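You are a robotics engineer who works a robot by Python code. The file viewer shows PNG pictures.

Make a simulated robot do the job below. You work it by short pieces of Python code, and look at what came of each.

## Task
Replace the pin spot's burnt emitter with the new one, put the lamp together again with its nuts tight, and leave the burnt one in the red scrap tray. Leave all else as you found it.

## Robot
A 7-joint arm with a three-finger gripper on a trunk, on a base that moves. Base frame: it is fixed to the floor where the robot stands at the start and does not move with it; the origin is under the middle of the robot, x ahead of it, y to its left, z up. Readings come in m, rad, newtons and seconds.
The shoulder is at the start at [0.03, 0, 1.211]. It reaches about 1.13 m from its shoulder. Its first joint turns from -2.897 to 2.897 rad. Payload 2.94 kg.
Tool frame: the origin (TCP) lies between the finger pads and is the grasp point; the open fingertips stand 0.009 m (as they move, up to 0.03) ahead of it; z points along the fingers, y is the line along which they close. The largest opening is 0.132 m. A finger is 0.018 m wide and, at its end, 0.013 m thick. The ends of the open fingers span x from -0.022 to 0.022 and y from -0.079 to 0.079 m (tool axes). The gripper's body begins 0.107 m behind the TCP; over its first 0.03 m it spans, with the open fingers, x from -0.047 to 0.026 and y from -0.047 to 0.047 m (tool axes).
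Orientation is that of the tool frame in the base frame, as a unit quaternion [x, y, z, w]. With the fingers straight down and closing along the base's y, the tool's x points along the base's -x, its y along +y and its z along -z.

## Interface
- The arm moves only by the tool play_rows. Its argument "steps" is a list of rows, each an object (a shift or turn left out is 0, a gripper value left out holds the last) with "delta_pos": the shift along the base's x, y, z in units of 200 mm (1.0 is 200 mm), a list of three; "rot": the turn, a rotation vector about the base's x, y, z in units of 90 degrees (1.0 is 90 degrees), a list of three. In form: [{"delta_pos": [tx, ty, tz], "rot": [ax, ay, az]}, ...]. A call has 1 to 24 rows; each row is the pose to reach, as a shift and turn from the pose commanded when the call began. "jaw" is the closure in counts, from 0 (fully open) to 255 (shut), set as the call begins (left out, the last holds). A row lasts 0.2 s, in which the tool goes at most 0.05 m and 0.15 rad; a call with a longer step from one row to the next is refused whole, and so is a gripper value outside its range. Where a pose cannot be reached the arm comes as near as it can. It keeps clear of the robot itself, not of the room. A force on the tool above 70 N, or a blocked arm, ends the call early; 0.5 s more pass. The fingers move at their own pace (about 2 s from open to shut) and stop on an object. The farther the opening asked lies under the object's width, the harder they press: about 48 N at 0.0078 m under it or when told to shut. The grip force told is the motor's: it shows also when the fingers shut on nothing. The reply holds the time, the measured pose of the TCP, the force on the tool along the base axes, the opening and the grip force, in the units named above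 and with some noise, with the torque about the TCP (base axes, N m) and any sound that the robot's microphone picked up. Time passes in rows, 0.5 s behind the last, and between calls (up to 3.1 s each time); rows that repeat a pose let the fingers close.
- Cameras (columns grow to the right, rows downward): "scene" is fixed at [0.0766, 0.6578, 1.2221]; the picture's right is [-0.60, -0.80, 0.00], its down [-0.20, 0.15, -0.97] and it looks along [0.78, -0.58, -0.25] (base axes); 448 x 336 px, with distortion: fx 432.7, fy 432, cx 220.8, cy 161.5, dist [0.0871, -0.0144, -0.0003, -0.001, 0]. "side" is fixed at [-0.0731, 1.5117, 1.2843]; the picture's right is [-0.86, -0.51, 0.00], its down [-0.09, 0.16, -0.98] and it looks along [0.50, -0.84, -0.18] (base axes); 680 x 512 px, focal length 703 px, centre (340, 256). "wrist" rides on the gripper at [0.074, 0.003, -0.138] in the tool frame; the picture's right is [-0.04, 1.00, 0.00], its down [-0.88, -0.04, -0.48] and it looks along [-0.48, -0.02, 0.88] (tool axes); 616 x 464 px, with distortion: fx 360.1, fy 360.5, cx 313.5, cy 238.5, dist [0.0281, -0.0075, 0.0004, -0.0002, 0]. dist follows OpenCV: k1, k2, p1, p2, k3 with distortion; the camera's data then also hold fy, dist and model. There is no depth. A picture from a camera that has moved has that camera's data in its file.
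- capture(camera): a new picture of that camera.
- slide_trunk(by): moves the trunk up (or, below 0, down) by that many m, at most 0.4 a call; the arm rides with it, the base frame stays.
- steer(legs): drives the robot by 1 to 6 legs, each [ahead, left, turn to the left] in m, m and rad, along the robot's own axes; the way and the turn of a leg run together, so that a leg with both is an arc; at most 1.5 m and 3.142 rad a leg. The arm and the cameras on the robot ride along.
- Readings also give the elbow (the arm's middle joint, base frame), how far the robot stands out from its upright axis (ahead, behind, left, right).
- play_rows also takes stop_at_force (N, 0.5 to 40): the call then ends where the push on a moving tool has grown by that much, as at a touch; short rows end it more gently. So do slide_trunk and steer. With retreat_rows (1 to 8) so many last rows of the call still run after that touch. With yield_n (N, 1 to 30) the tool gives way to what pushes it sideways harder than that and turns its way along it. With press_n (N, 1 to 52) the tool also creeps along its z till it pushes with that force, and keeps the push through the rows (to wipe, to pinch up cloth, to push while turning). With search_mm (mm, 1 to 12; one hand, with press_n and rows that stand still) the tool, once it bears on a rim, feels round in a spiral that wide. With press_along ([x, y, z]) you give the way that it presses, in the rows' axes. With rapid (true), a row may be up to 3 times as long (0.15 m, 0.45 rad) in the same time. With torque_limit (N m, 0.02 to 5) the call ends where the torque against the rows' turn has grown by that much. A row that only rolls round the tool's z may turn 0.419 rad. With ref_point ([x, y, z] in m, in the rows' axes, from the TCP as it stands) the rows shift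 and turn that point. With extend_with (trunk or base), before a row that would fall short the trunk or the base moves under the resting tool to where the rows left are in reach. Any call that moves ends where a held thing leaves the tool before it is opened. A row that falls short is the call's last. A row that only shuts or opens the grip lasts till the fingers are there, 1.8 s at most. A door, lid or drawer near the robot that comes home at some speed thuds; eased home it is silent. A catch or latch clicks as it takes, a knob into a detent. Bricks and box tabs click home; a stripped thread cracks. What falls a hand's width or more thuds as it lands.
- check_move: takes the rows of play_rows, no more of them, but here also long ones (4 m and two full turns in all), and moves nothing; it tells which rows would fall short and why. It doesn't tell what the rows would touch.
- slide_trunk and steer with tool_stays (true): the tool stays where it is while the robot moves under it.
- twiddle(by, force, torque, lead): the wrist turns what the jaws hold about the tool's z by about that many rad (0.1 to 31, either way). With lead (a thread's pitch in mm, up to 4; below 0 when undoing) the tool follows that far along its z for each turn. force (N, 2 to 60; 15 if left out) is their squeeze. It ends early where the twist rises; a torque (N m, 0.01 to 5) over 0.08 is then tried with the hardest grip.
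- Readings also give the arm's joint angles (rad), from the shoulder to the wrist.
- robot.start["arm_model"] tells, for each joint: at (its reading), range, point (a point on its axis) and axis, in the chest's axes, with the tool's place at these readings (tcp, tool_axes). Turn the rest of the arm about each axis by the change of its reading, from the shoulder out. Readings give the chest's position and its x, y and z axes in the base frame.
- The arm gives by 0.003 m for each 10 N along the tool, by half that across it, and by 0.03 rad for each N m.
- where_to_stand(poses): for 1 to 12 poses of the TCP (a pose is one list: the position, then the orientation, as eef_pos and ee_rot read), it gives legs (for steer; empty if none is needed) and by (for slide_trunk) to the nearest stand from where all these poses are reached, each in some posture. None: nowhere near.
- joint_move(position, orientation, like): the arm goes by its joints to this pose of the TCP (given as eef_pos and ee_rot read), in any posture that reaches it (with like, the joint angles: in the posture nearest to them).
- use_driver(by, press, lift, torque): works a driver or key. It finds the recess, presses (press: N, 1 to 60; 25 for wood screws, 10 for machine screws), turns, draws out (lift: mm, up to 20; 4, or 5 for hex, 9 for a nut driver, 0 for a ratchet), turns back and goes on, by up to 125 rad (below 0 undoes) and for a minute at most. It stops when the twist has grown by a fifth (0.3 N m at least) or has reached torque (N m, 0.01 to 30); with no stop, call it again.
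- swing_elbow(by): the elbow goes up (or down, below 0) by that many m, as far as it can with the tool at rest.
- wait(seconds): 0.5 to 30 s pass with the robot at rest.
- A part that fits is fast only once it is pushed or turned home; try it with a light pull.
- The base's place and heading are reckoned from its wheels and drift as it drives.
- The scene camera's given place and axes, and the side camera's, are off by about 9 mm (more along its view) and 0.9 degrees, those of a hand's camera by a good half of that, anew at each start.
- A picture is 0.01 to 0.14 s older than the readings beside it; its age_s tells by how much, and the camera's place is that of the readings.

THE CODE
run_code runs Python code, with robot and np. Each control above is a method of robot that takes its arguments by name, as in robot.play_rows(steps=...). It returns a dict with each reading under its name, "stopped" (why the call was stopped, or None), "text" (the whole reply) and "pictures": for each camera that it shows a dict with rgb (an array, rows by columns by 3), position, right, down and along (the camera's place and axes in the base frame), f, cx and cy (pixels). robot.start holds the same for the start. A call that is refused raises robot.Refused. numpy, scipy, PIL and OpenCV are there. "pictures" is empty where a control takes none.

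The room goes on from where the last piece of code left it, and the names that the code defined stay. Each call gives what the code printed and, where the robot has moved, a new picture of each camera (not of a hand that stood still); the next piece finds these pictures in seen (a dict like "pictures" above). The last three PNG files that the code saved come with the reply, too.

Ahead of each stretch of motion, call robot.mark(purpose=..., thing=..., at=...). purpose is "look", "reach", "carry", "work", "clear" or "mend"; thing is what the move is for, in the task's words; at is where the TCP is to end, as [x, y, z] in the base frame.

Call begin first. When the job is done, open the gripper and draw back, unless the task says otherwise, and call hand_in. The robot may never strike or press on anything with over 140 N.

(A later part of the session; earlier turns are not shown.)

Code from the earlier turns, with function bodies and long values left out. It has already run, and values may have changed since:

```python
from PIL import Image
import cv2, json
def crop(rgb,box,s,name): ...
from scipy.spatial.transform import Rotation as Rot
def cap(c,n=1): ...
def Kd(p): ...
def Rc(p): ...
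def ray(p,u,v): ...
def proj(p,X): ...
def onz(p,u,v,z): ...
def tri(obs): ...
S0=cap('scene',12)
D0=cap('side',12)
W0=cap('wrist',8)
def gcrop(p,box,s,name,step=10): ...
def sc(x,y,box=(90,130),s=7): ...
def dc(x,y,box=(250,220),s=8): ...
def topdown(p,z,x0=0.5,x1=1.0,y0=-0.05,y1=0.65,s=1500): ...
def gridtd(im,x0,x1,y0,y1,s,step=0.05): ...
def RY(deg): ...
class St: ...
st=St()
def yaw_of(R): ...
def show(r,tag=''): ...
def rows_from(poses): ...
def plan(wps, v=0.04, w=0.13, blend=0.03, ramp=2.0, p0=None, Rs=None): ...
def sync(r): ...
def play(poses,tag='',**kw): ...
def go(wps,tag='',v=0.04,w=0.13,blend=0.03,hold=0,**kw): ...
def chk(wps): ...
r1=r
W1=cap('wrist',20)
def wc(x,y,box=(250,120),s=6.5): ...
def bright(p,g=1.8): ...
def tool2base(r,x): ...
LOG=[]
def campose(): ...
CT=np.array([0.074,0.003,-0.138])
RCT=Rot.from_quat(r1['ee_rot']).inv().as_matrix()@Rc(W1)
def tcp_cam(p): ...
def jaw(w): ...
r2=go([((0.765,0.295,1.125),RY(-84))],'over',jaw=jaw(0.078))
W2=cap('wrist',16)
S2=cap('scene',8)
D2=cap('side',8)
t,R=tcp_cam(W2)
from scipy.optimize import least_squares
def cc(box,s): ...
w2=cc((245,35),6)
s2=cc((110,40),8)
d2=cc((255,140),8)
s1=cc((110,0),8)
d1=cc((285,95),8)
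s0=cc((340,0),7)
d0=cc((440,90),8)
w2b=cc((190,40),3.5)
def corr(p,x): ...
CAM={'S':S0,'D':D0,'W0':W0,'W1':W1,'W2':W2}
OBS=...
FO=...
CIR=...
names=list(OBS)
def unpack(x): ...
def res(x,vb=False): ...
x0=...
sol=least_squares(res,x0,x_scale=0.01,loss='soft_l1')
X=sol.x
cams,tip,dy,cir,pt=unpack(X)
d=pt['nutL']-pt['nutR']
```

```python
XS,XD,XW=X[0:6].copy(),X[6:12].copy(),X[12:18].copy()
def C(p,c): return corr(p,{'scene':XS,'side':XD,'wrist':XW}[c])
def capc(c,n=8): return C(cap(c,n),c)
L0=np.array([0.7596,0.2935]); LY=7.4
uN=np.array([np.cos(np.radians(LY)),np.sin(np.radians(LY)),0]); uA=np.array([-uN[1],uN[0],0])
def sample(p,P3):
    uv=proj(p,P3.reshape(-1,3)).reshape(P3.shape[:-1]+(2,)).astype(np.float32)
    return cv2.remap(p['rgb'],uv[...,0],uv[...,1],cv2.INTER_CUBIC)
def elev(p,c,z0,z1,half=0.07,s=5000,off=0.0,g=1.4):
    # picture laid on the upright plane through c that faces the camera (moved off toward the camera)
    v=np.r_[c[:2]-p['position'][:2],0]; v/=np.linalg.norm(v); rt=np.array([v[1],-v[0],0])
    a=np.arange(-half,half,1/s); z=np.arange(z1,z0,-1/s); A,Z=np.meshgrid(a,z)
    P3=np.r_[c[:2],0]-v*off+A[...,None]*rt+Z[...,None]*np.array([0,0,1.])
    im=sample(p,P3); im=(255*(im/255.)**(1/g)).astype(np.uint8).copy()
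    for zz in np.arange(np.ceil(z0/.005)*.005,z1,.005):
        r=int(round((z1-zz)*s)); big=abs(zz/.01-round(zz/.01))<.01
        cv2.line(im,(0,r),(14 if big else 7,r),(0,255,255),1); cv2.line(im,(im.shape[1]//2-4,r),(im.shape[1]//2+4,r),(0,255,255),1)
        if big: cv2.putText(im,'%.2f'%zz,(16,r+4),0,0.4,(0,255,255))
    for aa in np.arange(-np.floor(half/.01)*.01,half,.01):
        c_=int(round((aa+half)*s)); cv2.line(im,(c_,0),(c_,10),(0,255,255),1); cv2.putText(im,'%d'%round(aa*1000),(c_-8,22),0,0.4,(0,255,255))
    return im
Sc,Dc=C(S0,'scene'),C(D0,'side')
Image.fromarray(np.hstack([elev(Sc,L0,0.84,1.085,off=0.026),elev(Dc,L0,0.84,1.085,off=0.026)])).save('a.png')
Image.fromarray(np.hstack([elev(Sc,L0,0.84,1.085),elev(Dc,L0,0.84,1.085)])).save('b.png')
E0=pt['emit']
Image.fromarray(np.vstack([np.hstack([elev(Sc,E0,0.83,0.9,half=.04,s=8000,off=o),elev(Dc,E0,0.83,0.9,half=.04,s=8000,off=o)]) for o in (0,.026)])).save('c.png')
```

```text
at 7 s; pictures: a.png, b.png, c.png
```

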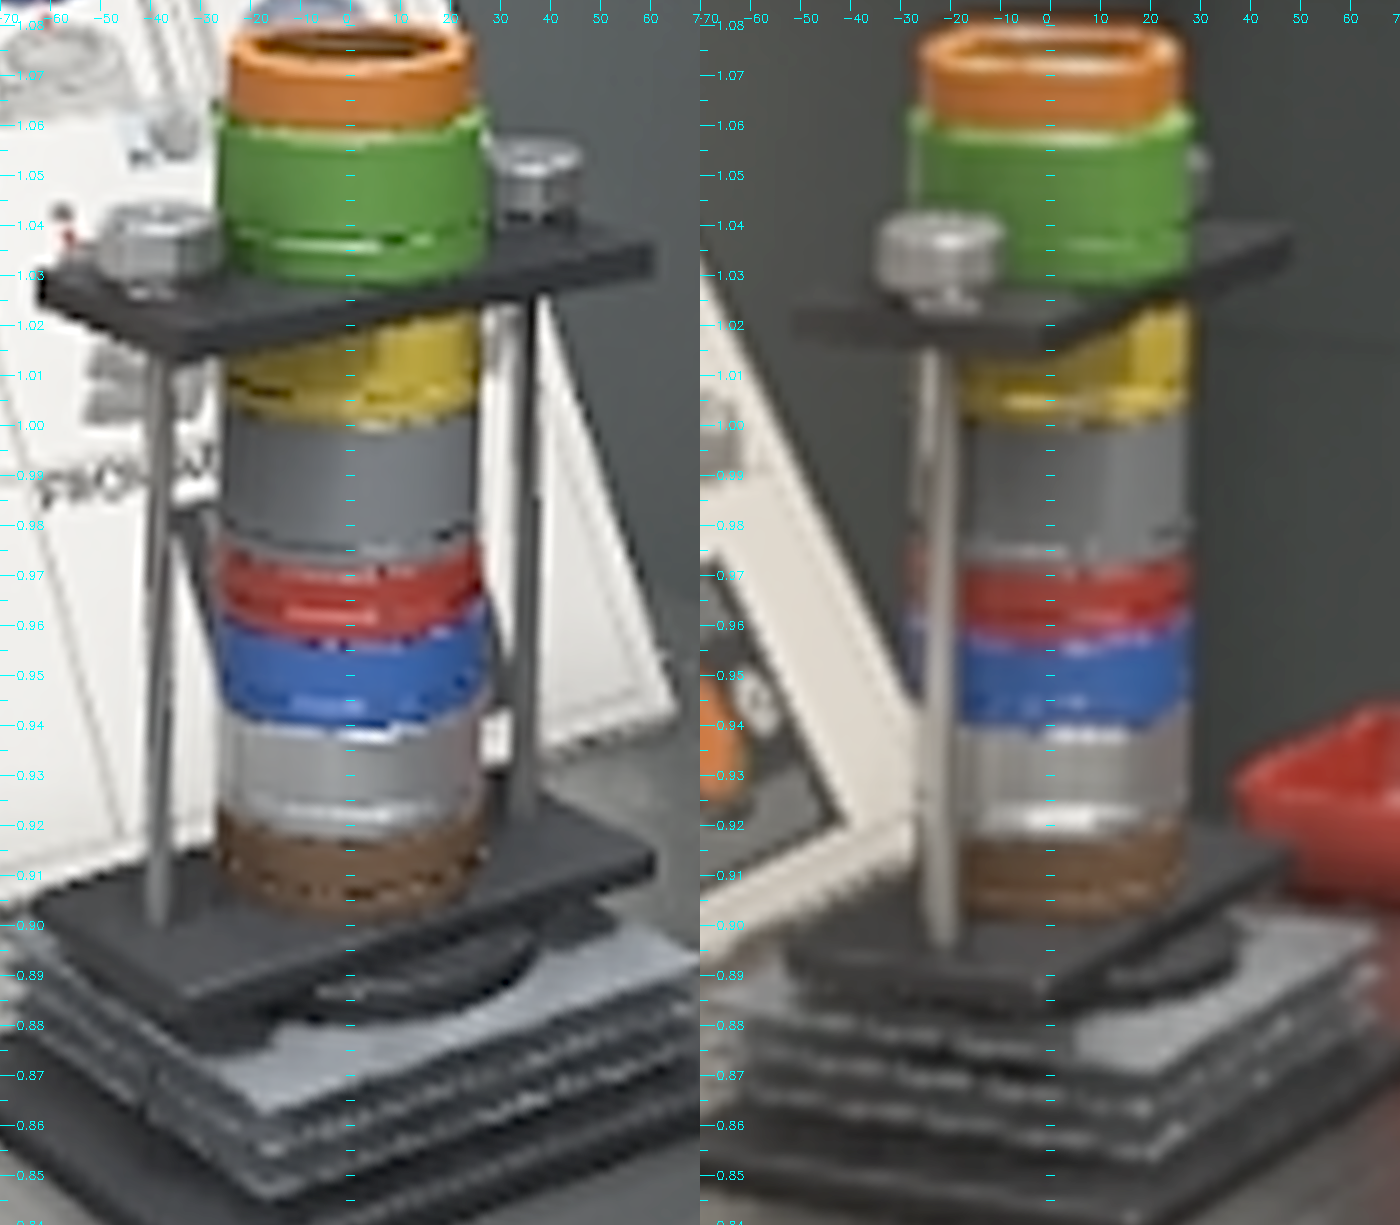

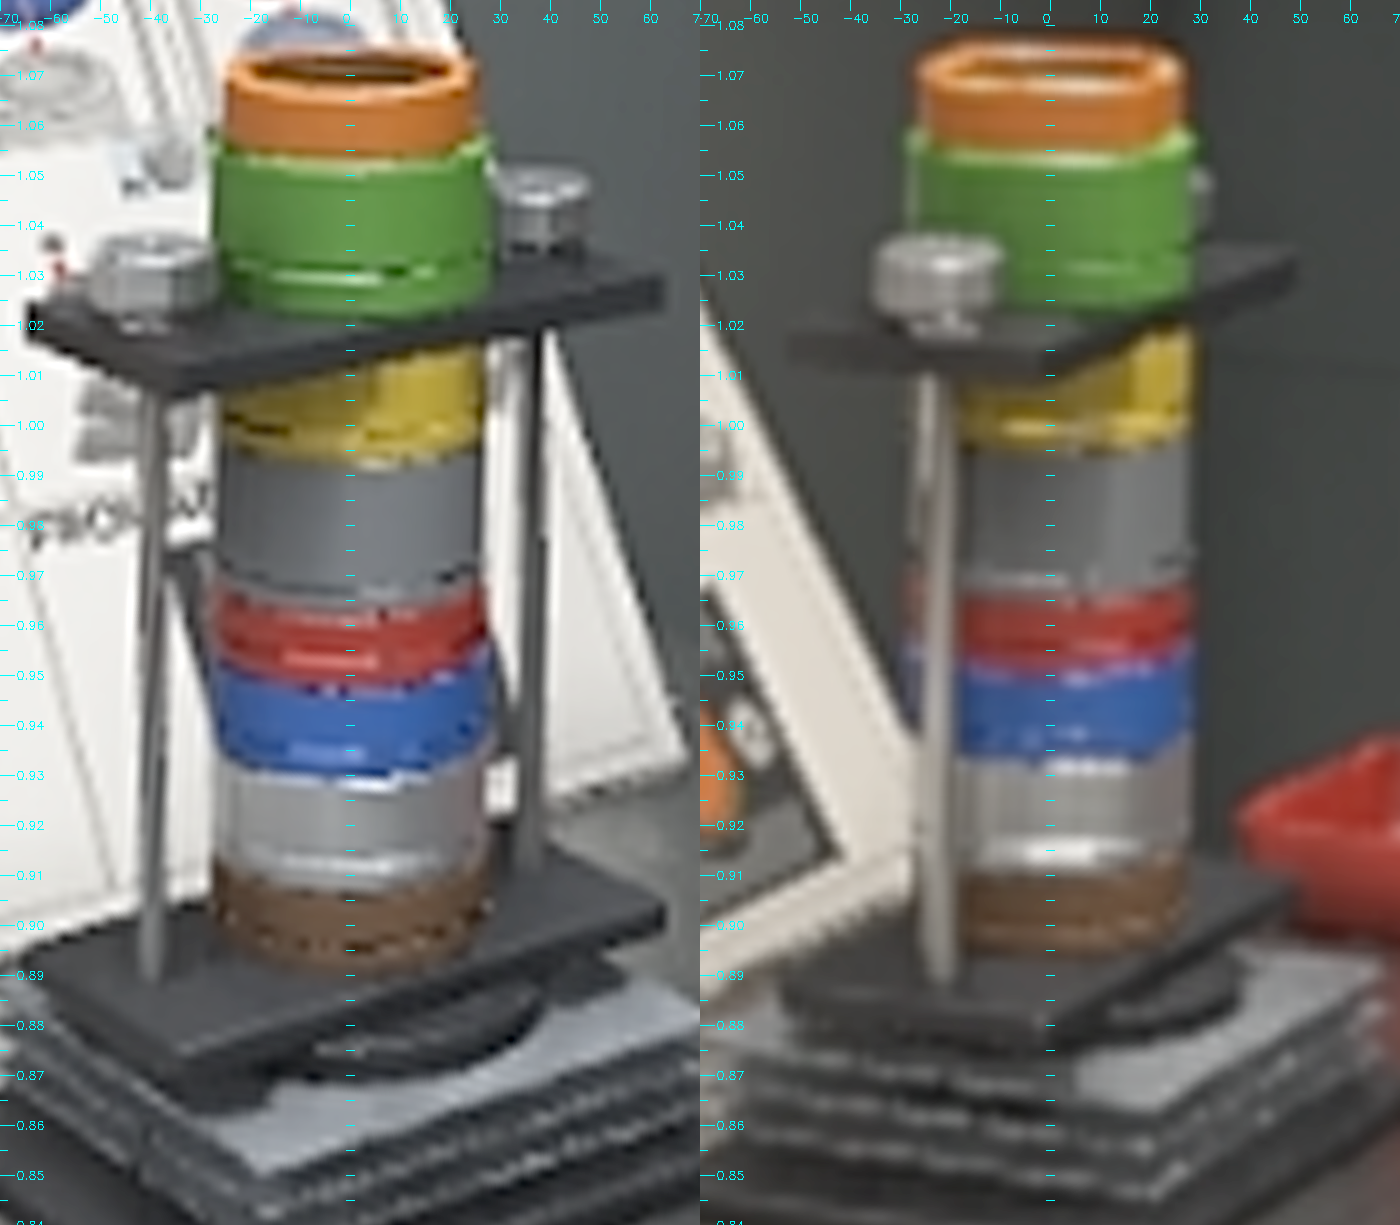

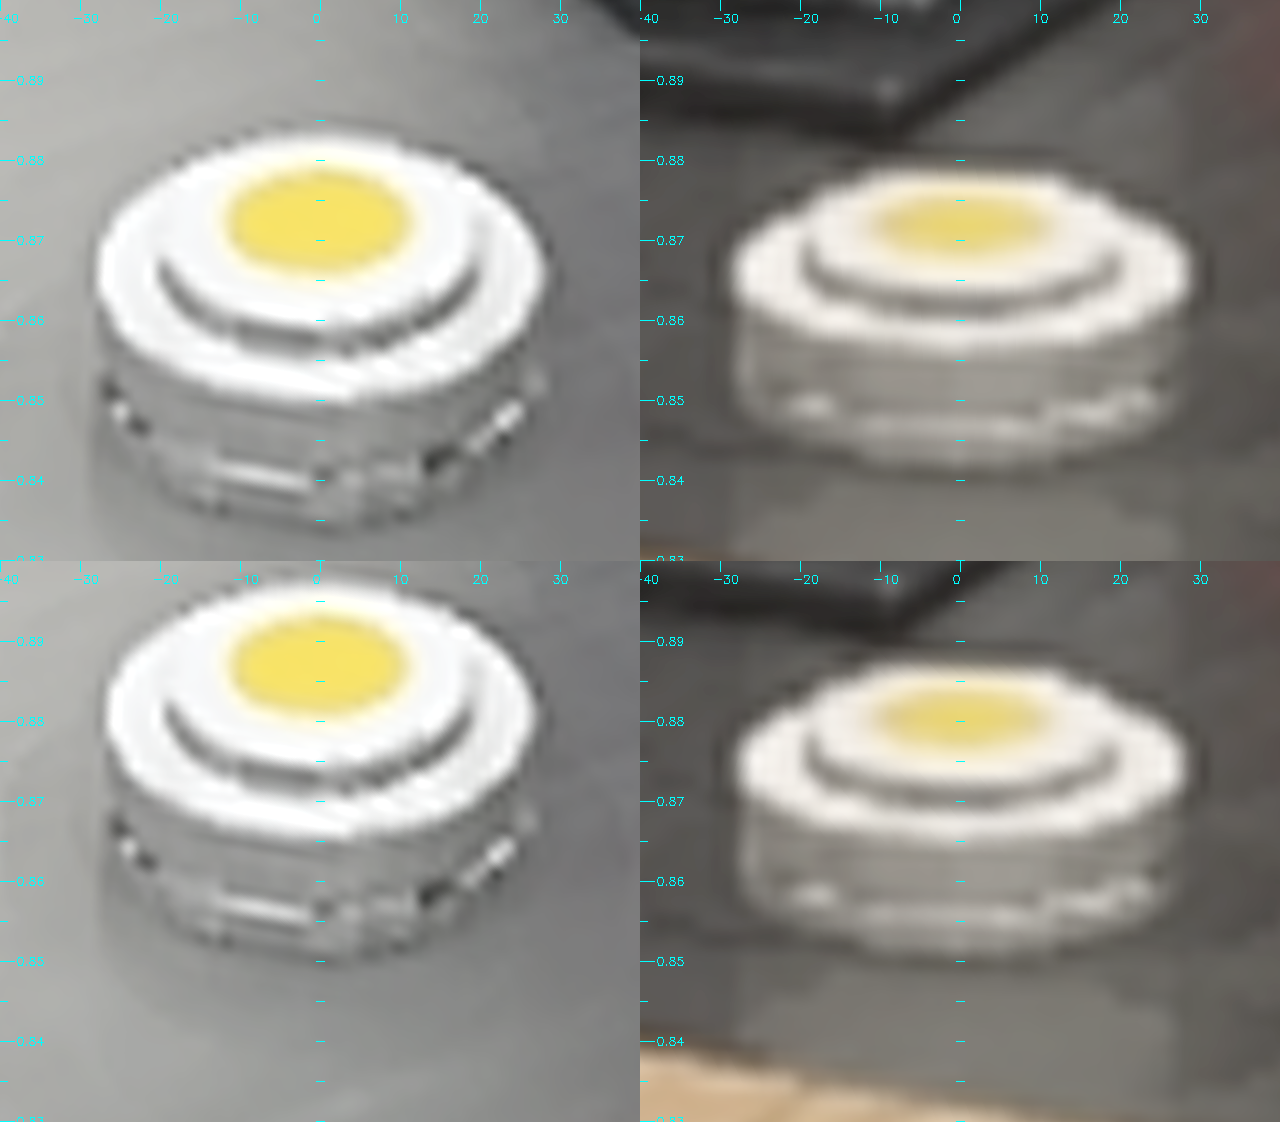

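```python
ZT=0.851
def LP(n,a,z): return np.r_[L0,0]+n*uN+a*uA+np.array([0,0,z])
def toL(P): d=np.r_[np.array(P)[:2]-L0,0]; return np.array([d@uN,d@uA,P[2] if len(P)>2 else 0])
def tdl(p,z,n0,n1,a0,a1,s,step=0.02,g=1.3,grid=True):
    aa=np.arange(a1,a0,-1/s); nn=np.arange(n1,n0,-1/s); A,N=np.meshgrid(aa,nn)
    P3=np.r_[L0,z]+N[...,None]*uN+A[...,None]*uA
    im=sample(p,P3); im=(255*(im/255.)**(1/g)).astype(np.uint8).copy()
    for n in np.arange(np.ceil(n0/step)*step,n1,step):
        r=int(round((n1-n)*s)); cv2.putText(im,'%d'%round(n*1000),(2,r+4),0,0.4,(0,255,255))
        for a in np.arange(np.ceil(a0/step)*step,a1,step):
            c=int(round((a1-a)*s)); 
            if grid: cv2.drawMarker(im,(c,r),(0,220,255),0,5,1)
    for a in np.arange(np.ceil(a0/step)*step,a1,step): cv2.putText(im,'%d'%round(a*1000),(int(round((a1-a)*s))-8,12),0,0.4,(0,255,255))
    return im
W1c,W2c=C(W1,'wrist'),C(W2,'wrist')
Image.fromarray(tdl(W1c,ZT,-0.24,0.16,-0.3,0.3,2400)).save('a.png')
Image.fromarray(tdl(W2c,0.871,-0.12,0.12,-0.32,-0.12,3000)).save('b.png')
print(toL(E0))
```

```text
[-0.1013  0.1478  0.8724]
at 7 s; pictures: a.png, b.png
```

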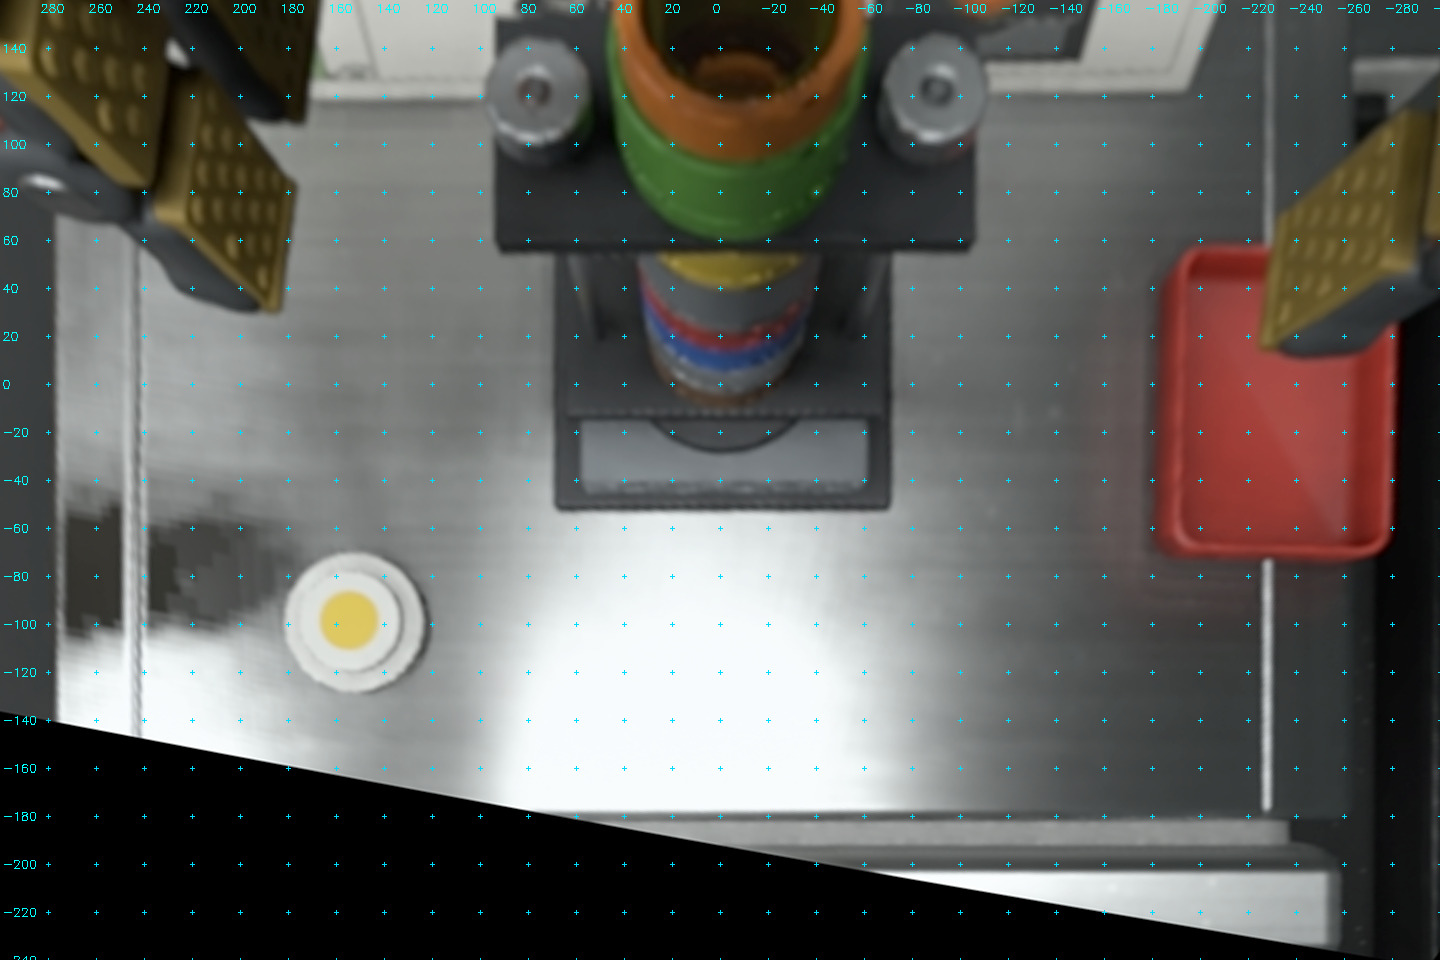

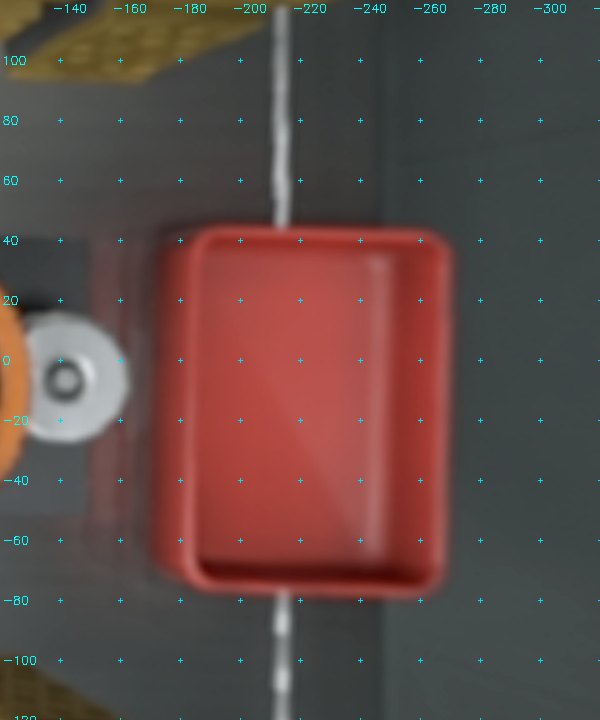

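```python
RG=RY(LY-90)
def note(r,tag=''):
    t,R=tcp_cam(campose()); LOG.append((tag,st.p.copy(),np.array(r['eef_pos']),t))
    print('   L cmd',np.round(toL(st.p)*1000,1),'eef',np.round(toL(r['eef_pos'])*1000,1),'cam',np.round(toL(t)*1000,1),'camyaw %.2f'%yaw_of(R),np.round(R.apply([0,0,1])[:2]*1000,1))
st.p=np.array([0.7641,0.2937,1.1284])
chk([(LP(0,0.128,0.888),RG),(LP(0,0.128,1.09),RG),(LP(-0.017,-0.225,0.89),RG),(LP(0,0.047,1.1),RG)])
robot.mark(purpose='reach',thing='green ring with the orange ring on it',at=list(LP(0,0,1.0635)))
r=go([(LP(0,0,1.105),RG),(LP(0,0,1.0635),RG)],'down',v=0.02); note(r)
r=play([(st.p,st.R)],'grip',jaw=jaw(0.051)); note(r)
rG=r; WG=capc('wrist',8)
```

```text
every row is in reach
down t=9.0 pos [0.7594 0.2948 1.0609] yaw -82.87 z [-0.0055 -0.0032 -1.    ] F [0.2, 0.2, -0.4] T [0.01, 0.01, 0.01] gap 0.0782 gf 0.1 stop: None
   | joints allow a turn about the tool's z of: [1.047, -4.712]
   L cmd [   0.     0.  1063.5] eef [  -0.     1.3 1060.9] cam [  -1.4    0.  1059.5] camyaw -82.92 [-3.8 -5.3]
grip t=10.5 pos [0.7608 0.2943 1.0609] yaw -82.62 z [ 0.0015 -0.0013 -1.    ] F [4.1, 2.1, -0.5] T [0.01, 0.05, 0.0] gap 0.0557 gf 23.7 stop: None
   | mean force: [2.01, 1.19, -0.21]
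   | joints allow a turn about the tool's z of: [1.047, -4.712]
   L cmd [   0.     0.  1063.5] eef [   1.3    0.6 1060.9] cam [  -0.8    0.9 1060.1] camyaw -82.66 [ 1.2 -1.1]
at 11 s; pictures: scene, wrist, side
```

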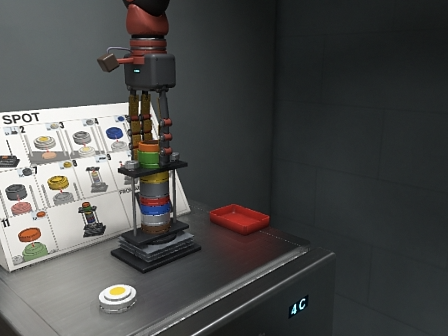

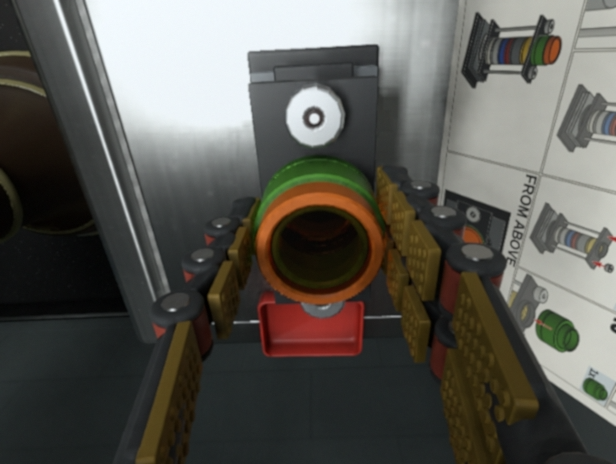

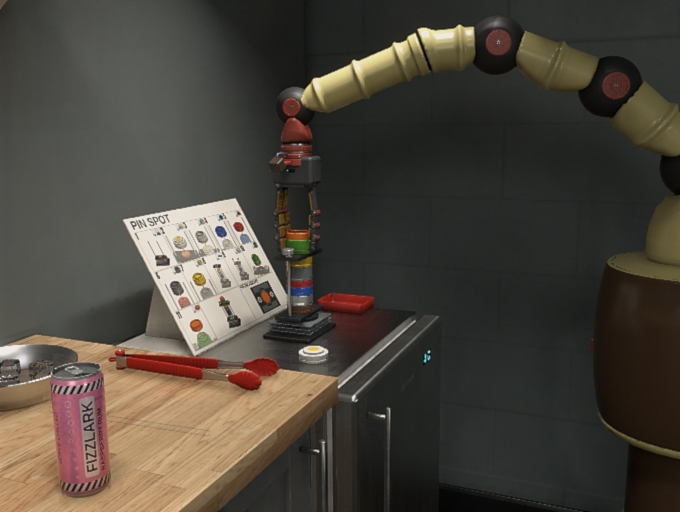

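```python
st.p=st.p+np.array([0.0009,0.0013,-0.0034])
cG=st.p.copy()
robot.mark(purpose='carry',thing='green ring with the orange ring on it',at=list(LP(0,0.128,0.887)))
r=go([(st.p+[0,0,0.02],RG)],'lift',v=0.005,stop_at_force=10); note(r)
Sx=capc('scene',4); Dx=capc('side',4)
Image.fromarray(np.hstack([elev(Sx,L0,0.99,1.12,off=0.026),elev(Dx,L0,0.99,1.12,off=0.026)])).save('a.png')
```

```text
lift t=12.8 pos [0.7604 0.2939 1.082 ] yaw -82.62 z [-0.0013 -0.0015 -1.    ] F [0.2, -0.4, -0.7] T [0.0, 0.0, 0.02] gap 0.0557 gf 23.0 stop: None
   | joints allow a turn about the tool's z of: [1.047, -4.712]
   | heard: pop
   L cmd [   1.1    1.2 1080.1] eef [   0.8    0.3 1082. ] cam [  -0.6   -0.3 1081.7] camyaw -82.72 [ 0.4 -1.2]
at 13 s; pictures: scene, wrist, side, a.png
```

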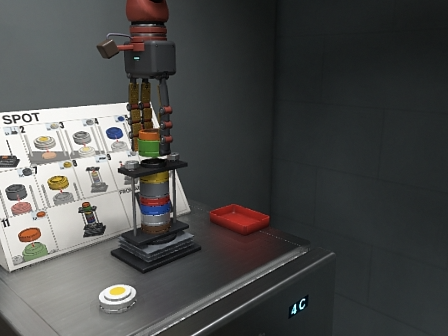

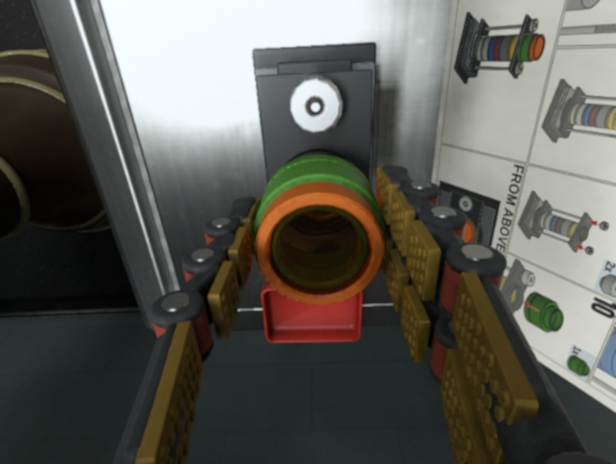

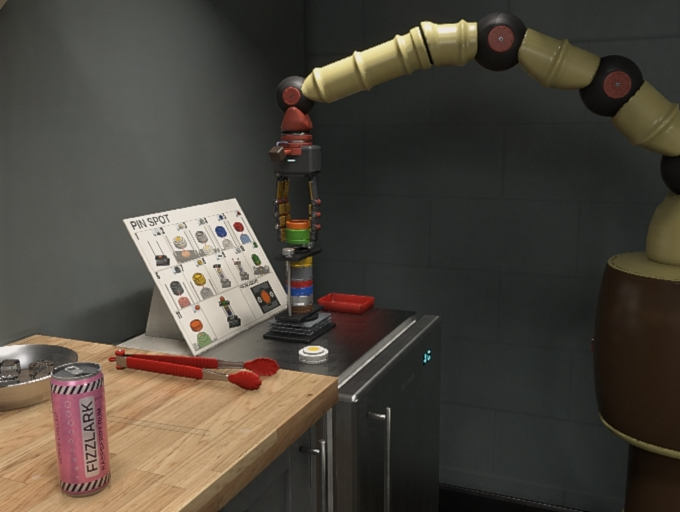

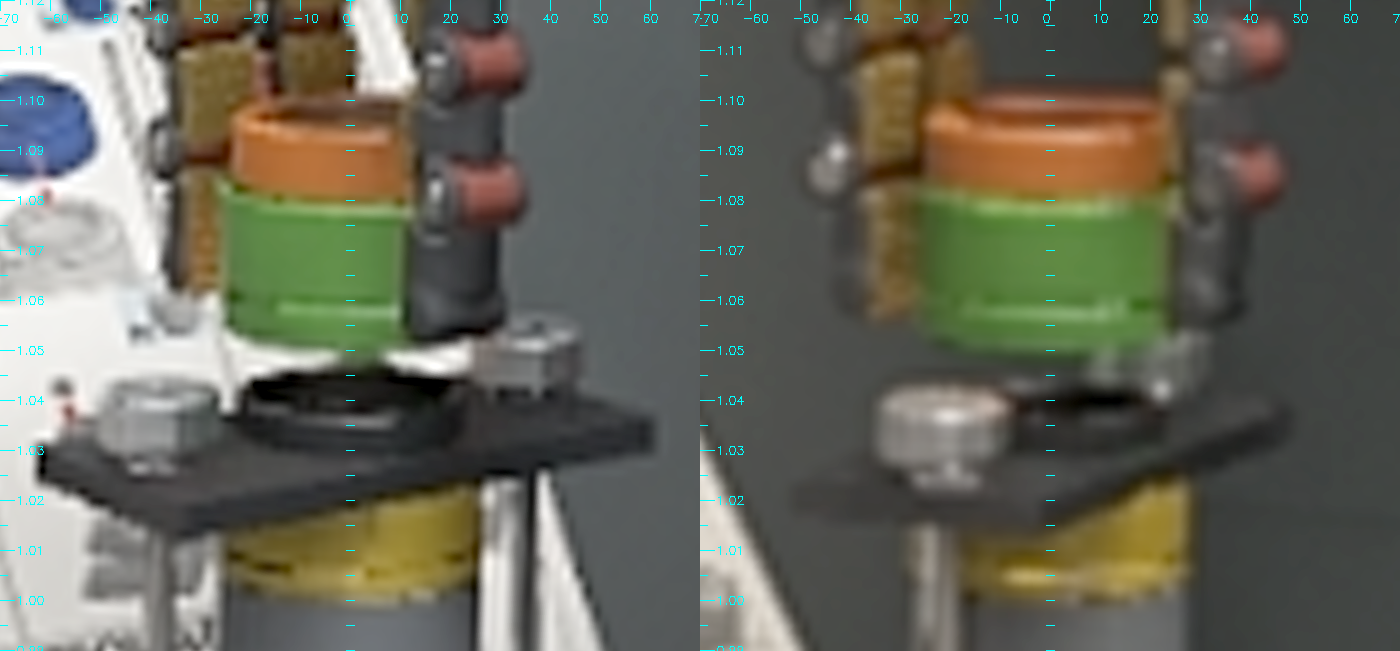

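```python
WG1=capc('wrist',8)
PG=(0.001,0.129)
r=go([(LP(0.001,0.001,1.098),RG),(LP(*PG,1.098),RG),(LP(*PG,0.93),RG,0.035),(LP(*PG,0.893),RG,0.02)],'carry',v=0.03,blend=0.025); note(r)
r=go([(LP(*PG,0.878),RG)],'touch',v=0.002,stop_at_force=3); note(r)
print(r['text'])
```

```text
carry t=16.1 pos [0.7429 0.4211 0.8962] yaw -82.62 z [-0.0013 -0.0015 -1.    ] F [0.4, 0.3, -0.4] T [-0.03, 0.02, -0.03] gap 0.0557 gf 23.1 stop: None
   | joints allow a turn about the tool's z of: [1.047, -4.887]
   L cmd [  1. 129. 893.] eef [ -0.1 128.7 896.2] cam [ -1.4 128.  894.4] camyaw -82.65 [ 0.5 -1.7]
touch t=18.9 pos [0.7435 0.4231 0.8828] yaw -82.62 z [-0.0013 -0.0015 -1.    ] F [0.1, -0.7, 0.1] T [0.02, -0.03, 0.01] gap 0.0557 gf 23.0 stop: stopped in row 10: the force on the tool changed by as much as was asked; the commanded pose now lies on the row's line, as far along as the tool got
   | joints allow a turn about the tool's z of: [1.047, -4.887]
   | stopped in row 10: the force on the tool changed by as much as was asked; the commanded pose now lies on the row's line, as far along as the tool got
   L cmd [  0.7 130.6 882.8] eef [  0.7 130.6 882.8] cam [ -1.3 128.8 881.2] camyaw -82.67 [ 1.2 -2.1]
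time: 18.9
eef_pos: [0.7435, 0.4231, 0.8828]
ee_rot: [0.66, 0.751, -0.001, 0.0]
ft_force: [0.1, -0.7, 0.1]
wrist_torque: [0.02, -0.03, 0.01]
finger_gap: 0.0557
gripper_force: 23.0
joint angles: [-0.534, 1.171, 0.176, 0.691, 0.0, 1.096, 1.976]
elbow: [0.4048, 0.2239, 1.3051]
joints allow a turn about the tool's z of: [1.047, -4.887]
trunk travel left (down, up): [-0.275, 0.265]
robot x, y, heading: [-0.003, 0.0008, -0.0]
stands out: [0.805, 0.27, 0.518, 0.27]
chest position: [0.0063, 0.0053, 1.2107]
chest axes: [[1.0, -0.0001, -0.0064], [0.0001, 1.0, -0.0043], [0.0064, 0.0043, 1.0]]
stopped in row 10: the force on the tool changed by as much as was asked; the commanded pose now lies on the row's line, as far along as the tool got
at 19 s; pictures: scene, wrist, side
```

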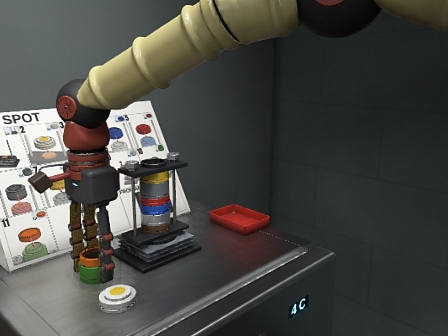

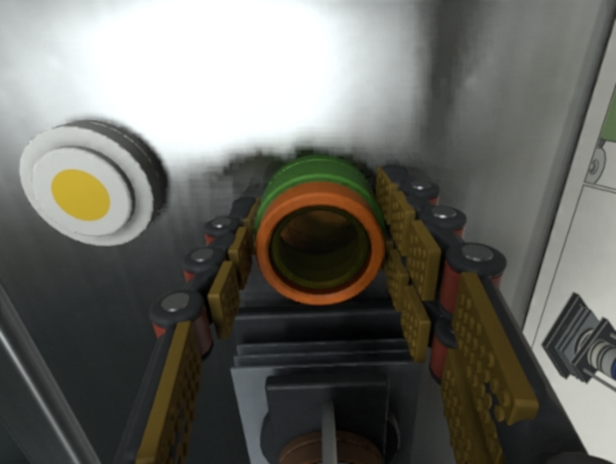

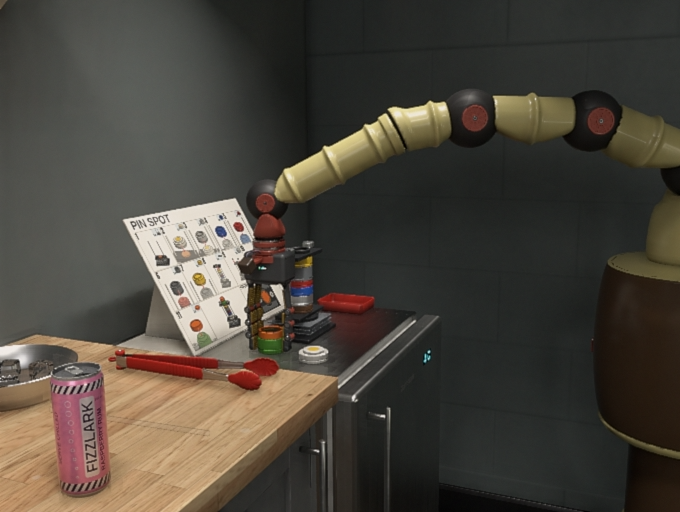

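```python
import re
def play(poses,tag='',**kw):
    r=None
    while poses:
        ch,poses=poses[:24],poses[24:]
        p0,R0_=st.p.copy(),st.R
        r=robot.play_rows(steps=rows_from(ch),**kw); st.last=r
        m=re.search(r'stopped in row (\d+)',r['stopped'] or '')
        if m and "row's line" in r['stopped']:
            k=int(m.group(1))-1; a=p0 if k==0 else ch[k-1][0]; b=ch[k][0]; d=b-a; e=(np.array(r['eef_pos'])+tcp_cam(campose())[0])/2
            st.p=a+d*((e-a)@d)/max(d@d,1e-12); st.R=ch[k][1]
        elif r['stopped'] or 'press_n' in kw or 'yield_n' in kw: sync(r)
        else: st.p,st.R=ch[-1][0].copy(),ch[-1][1]
        show(r,tag)
        if r['stopped']: break
    return r
def show(r,tag=''):
    R=Rot.from_quat(r['ee_rot'])
    print(tag,'t=%.1f'%r['time'],'yaw %.2f'%yaw_of(R),'F',r['ft_force'],'T',r['wrist_torque'],'gap',r['finger_gap'],'gf',r['gripper_force'])
    known=('time:','eef_pos','ee_rot','ft_force','wrist_torque','finger_gap','gripper_force','joint angles','elbow','trunk travel','robot x','stands out','chest','joints allow')
    ls=[l for l in r['text'].split('\n') if l.strip() and not l.startswith(known)]
    for l in ls: print('   |',l)
    if r['stopped'] and not any(r['stopped'] in l for l in ls): print('   STOP',r['stopped'])
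st.p=LP(*PG,0.882); st.R=RG
zG=0.882
WGp=capc('wrist',8)
robot.mark(purpose='clear',thing='green ring with the orange ring on it',at=list(LP(*PG,0.96)))
r=play([(st.p,st.R)],'open',jaw=jaw(0.072)); note(r)
WGo=capc('wrist',8)
robot.mark(purpose='reach',thing='left nut',at=list(LP(0.001,0.047,1.088)))
r=go([(LP(*PG,0.95),RG,0.025),(LP(*PG,1.10),RG),(LP(0.001,0.048,1.10),RG,0.03),(LP(0.001,0.048,1.088),RG,0.015)],'to nut',blend=0.03,hold=1); note(r)
W3=capc('wrist',12)
Image.fromarray(tdl(W3,1.0424,-0.05,0.05,-0.07,0.07,9000,0.01)).save('a.png')
```

```text
open t=19.7 yaw -82.62 F [-0.6, 0.2, 0.7] T [0.01, -0.03, 0.01] gap 0.0723 gf 0.4
   | mean force: [-0.37, 0.11, 0.26]
   L cmd [  1. 129. 882.] eef [ -0.1 130.1 882.7] cam [ -1.5 128.4 881.3] camyaw -82.77 [ 0.1 -2.8]
to nut t=22.6 yaw -82.62 F [-0.4, 0.4, 0.5] T [0.02, 0.01, -0.02] gap 0.072 gf 0.0
   L cmd [   1.   48. 1088.] eef [   0.2   48.9 1087.8] cam [  -1.1   47.4 1087.6] camyaw -82.75 [-2.2 -1.7]
at 23 s; pictures: scene, wrist, side, a.png
```

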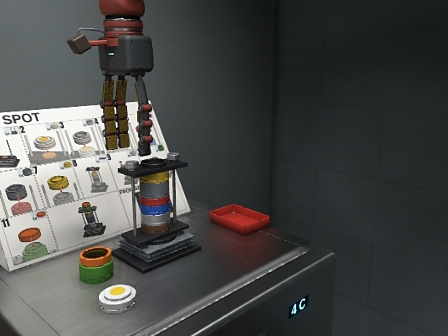

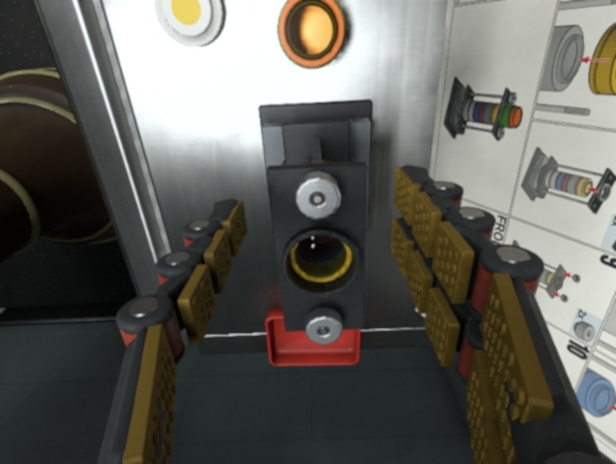

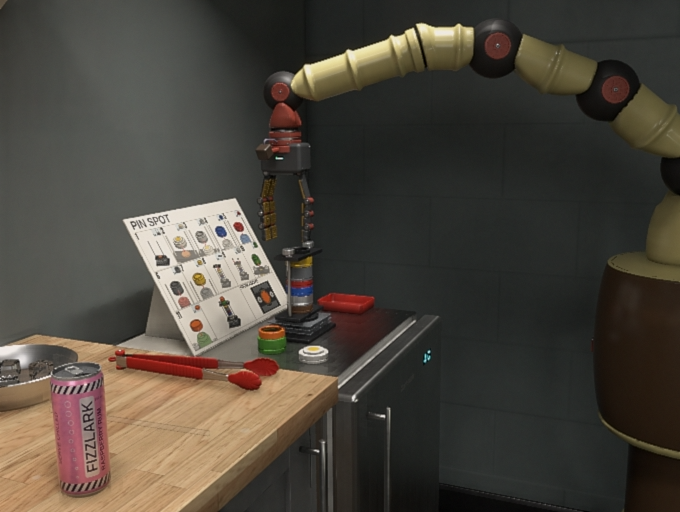

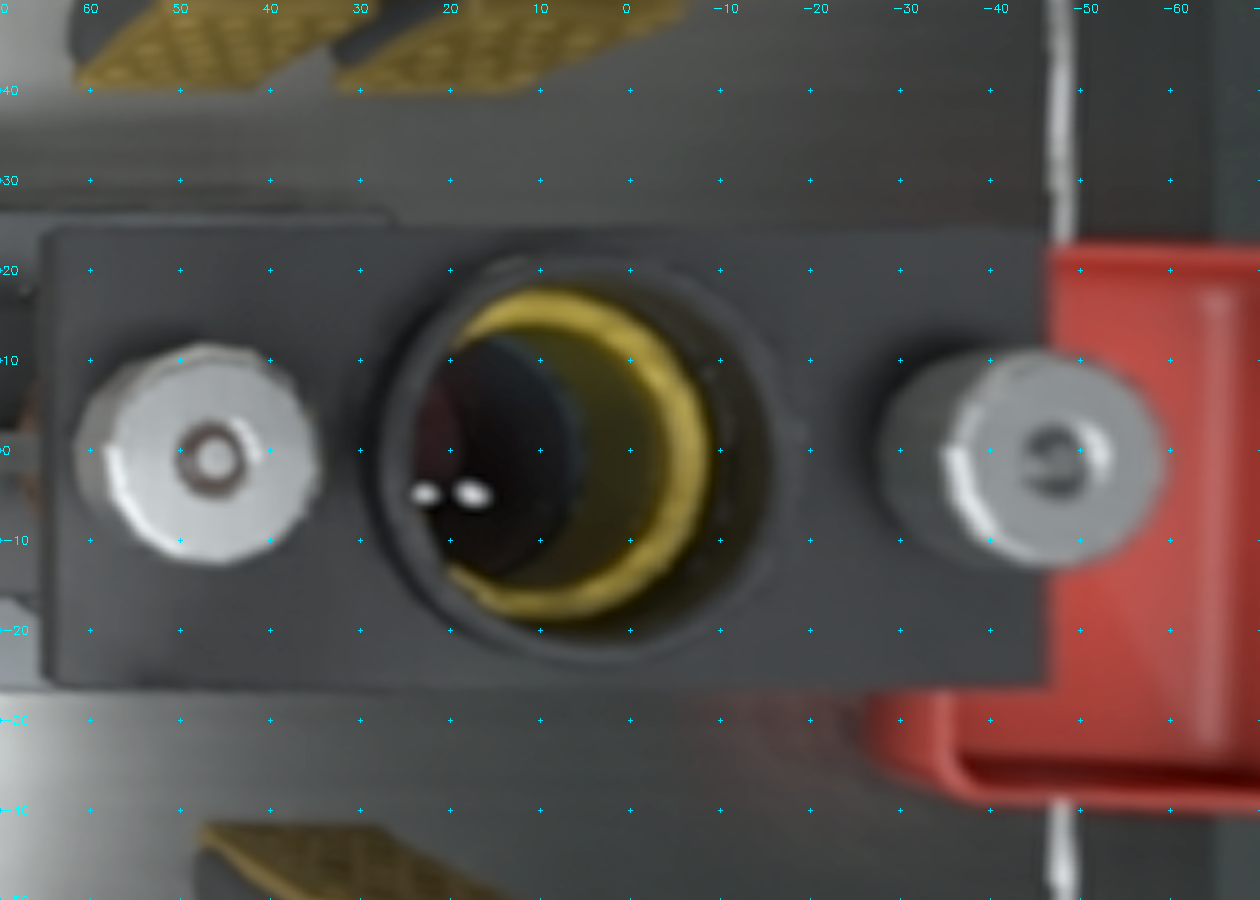

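```python
def raw(p):  # undo the wrist correction
    q=dict(p); R=Rc(p)@Rot.from_rotvec(XW[3:]).inv().as_matrix(); q['position']=p['position']-R@XW[:3]; q['right'],q['down'],q['along']=R.T; return q
W3r,WGr,WG1r,WGpr,WGor=[raw(p) for p in (W3,WG,WG1,WGp,WGo)]
# mount rotation: mean over all readings at hand
Rs=[Rot.from_quat(rr['ee_rot']).inv()*Rot.from_matrix(Rc(p)) for rr,p in ((robot.start,W0),(r1,W1),(r2,W2),(rG,WGr),(r,W3r))]
for q in Rs: print(q.as_euler('xyz',degrees=True))
print(Rot.from_matrix(RCT).as_euler('xyz',degrees=True))
gcrop(bright(W3r,1.3),(195,90,425,350),5,'a.png',10)
gcrop(bright(WG1r,1.3),(225,35,415,315),4.5,'b.png',10)
def yellow_c(p,box):
    im=p['rgb'][box[1]:box[3],box[0]:box[2]].astype(float); w=np.clip((im[...,0]+im[...,1])/2-im[...,2],0,None); m=np.percentile(w,97); w=np.clip((w/m-0.25)/0.5,0,1)
    vv,uu=np.mgrid[box[1]:box[3],box[0]:box[2]]; 
    rs=np.array([onz(p,u,v,0.872) for u,v in zip(uu[w>0],vv[w>0])]); dist=np.linalg.norm(rs-p['position'],axis=1); dep=(rs-p['position'])@p['along']
    ww=w[w>0]*dep**3; c=(rs*ww[:,None]).sum(0)/ww.sum(); return proj(p,c)[0],c
print(yellow_c(W1,(440,52,475,90)),yellow_c(WGpr,(45,160,120,230)),yellow_c(WGor,(45,160,120,230)))
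```

```text
[-28.3841  -0.1344  92.3793]
[-28.3209  -0.0976  92.4174]
[-28.5652  -0.0525  92.6168]
[-28.3086  -0.1159  92.4582]
[-28.243   -0.2277  92.5492]
[-28.3209  -0.0976  92.4174]
(array([456.922 ,  71.1785]), array([0.6361, 0.43  , 0.872 ])) (array([ 80.5225, 195.5526]), array([0.6398, 0.4281, 0.872 ])) (array([ 80.9195, 194.0187]), array([0.6397, 0.4285, 0.872 ]))
at 23 s; pictures: a.png, b.png
```

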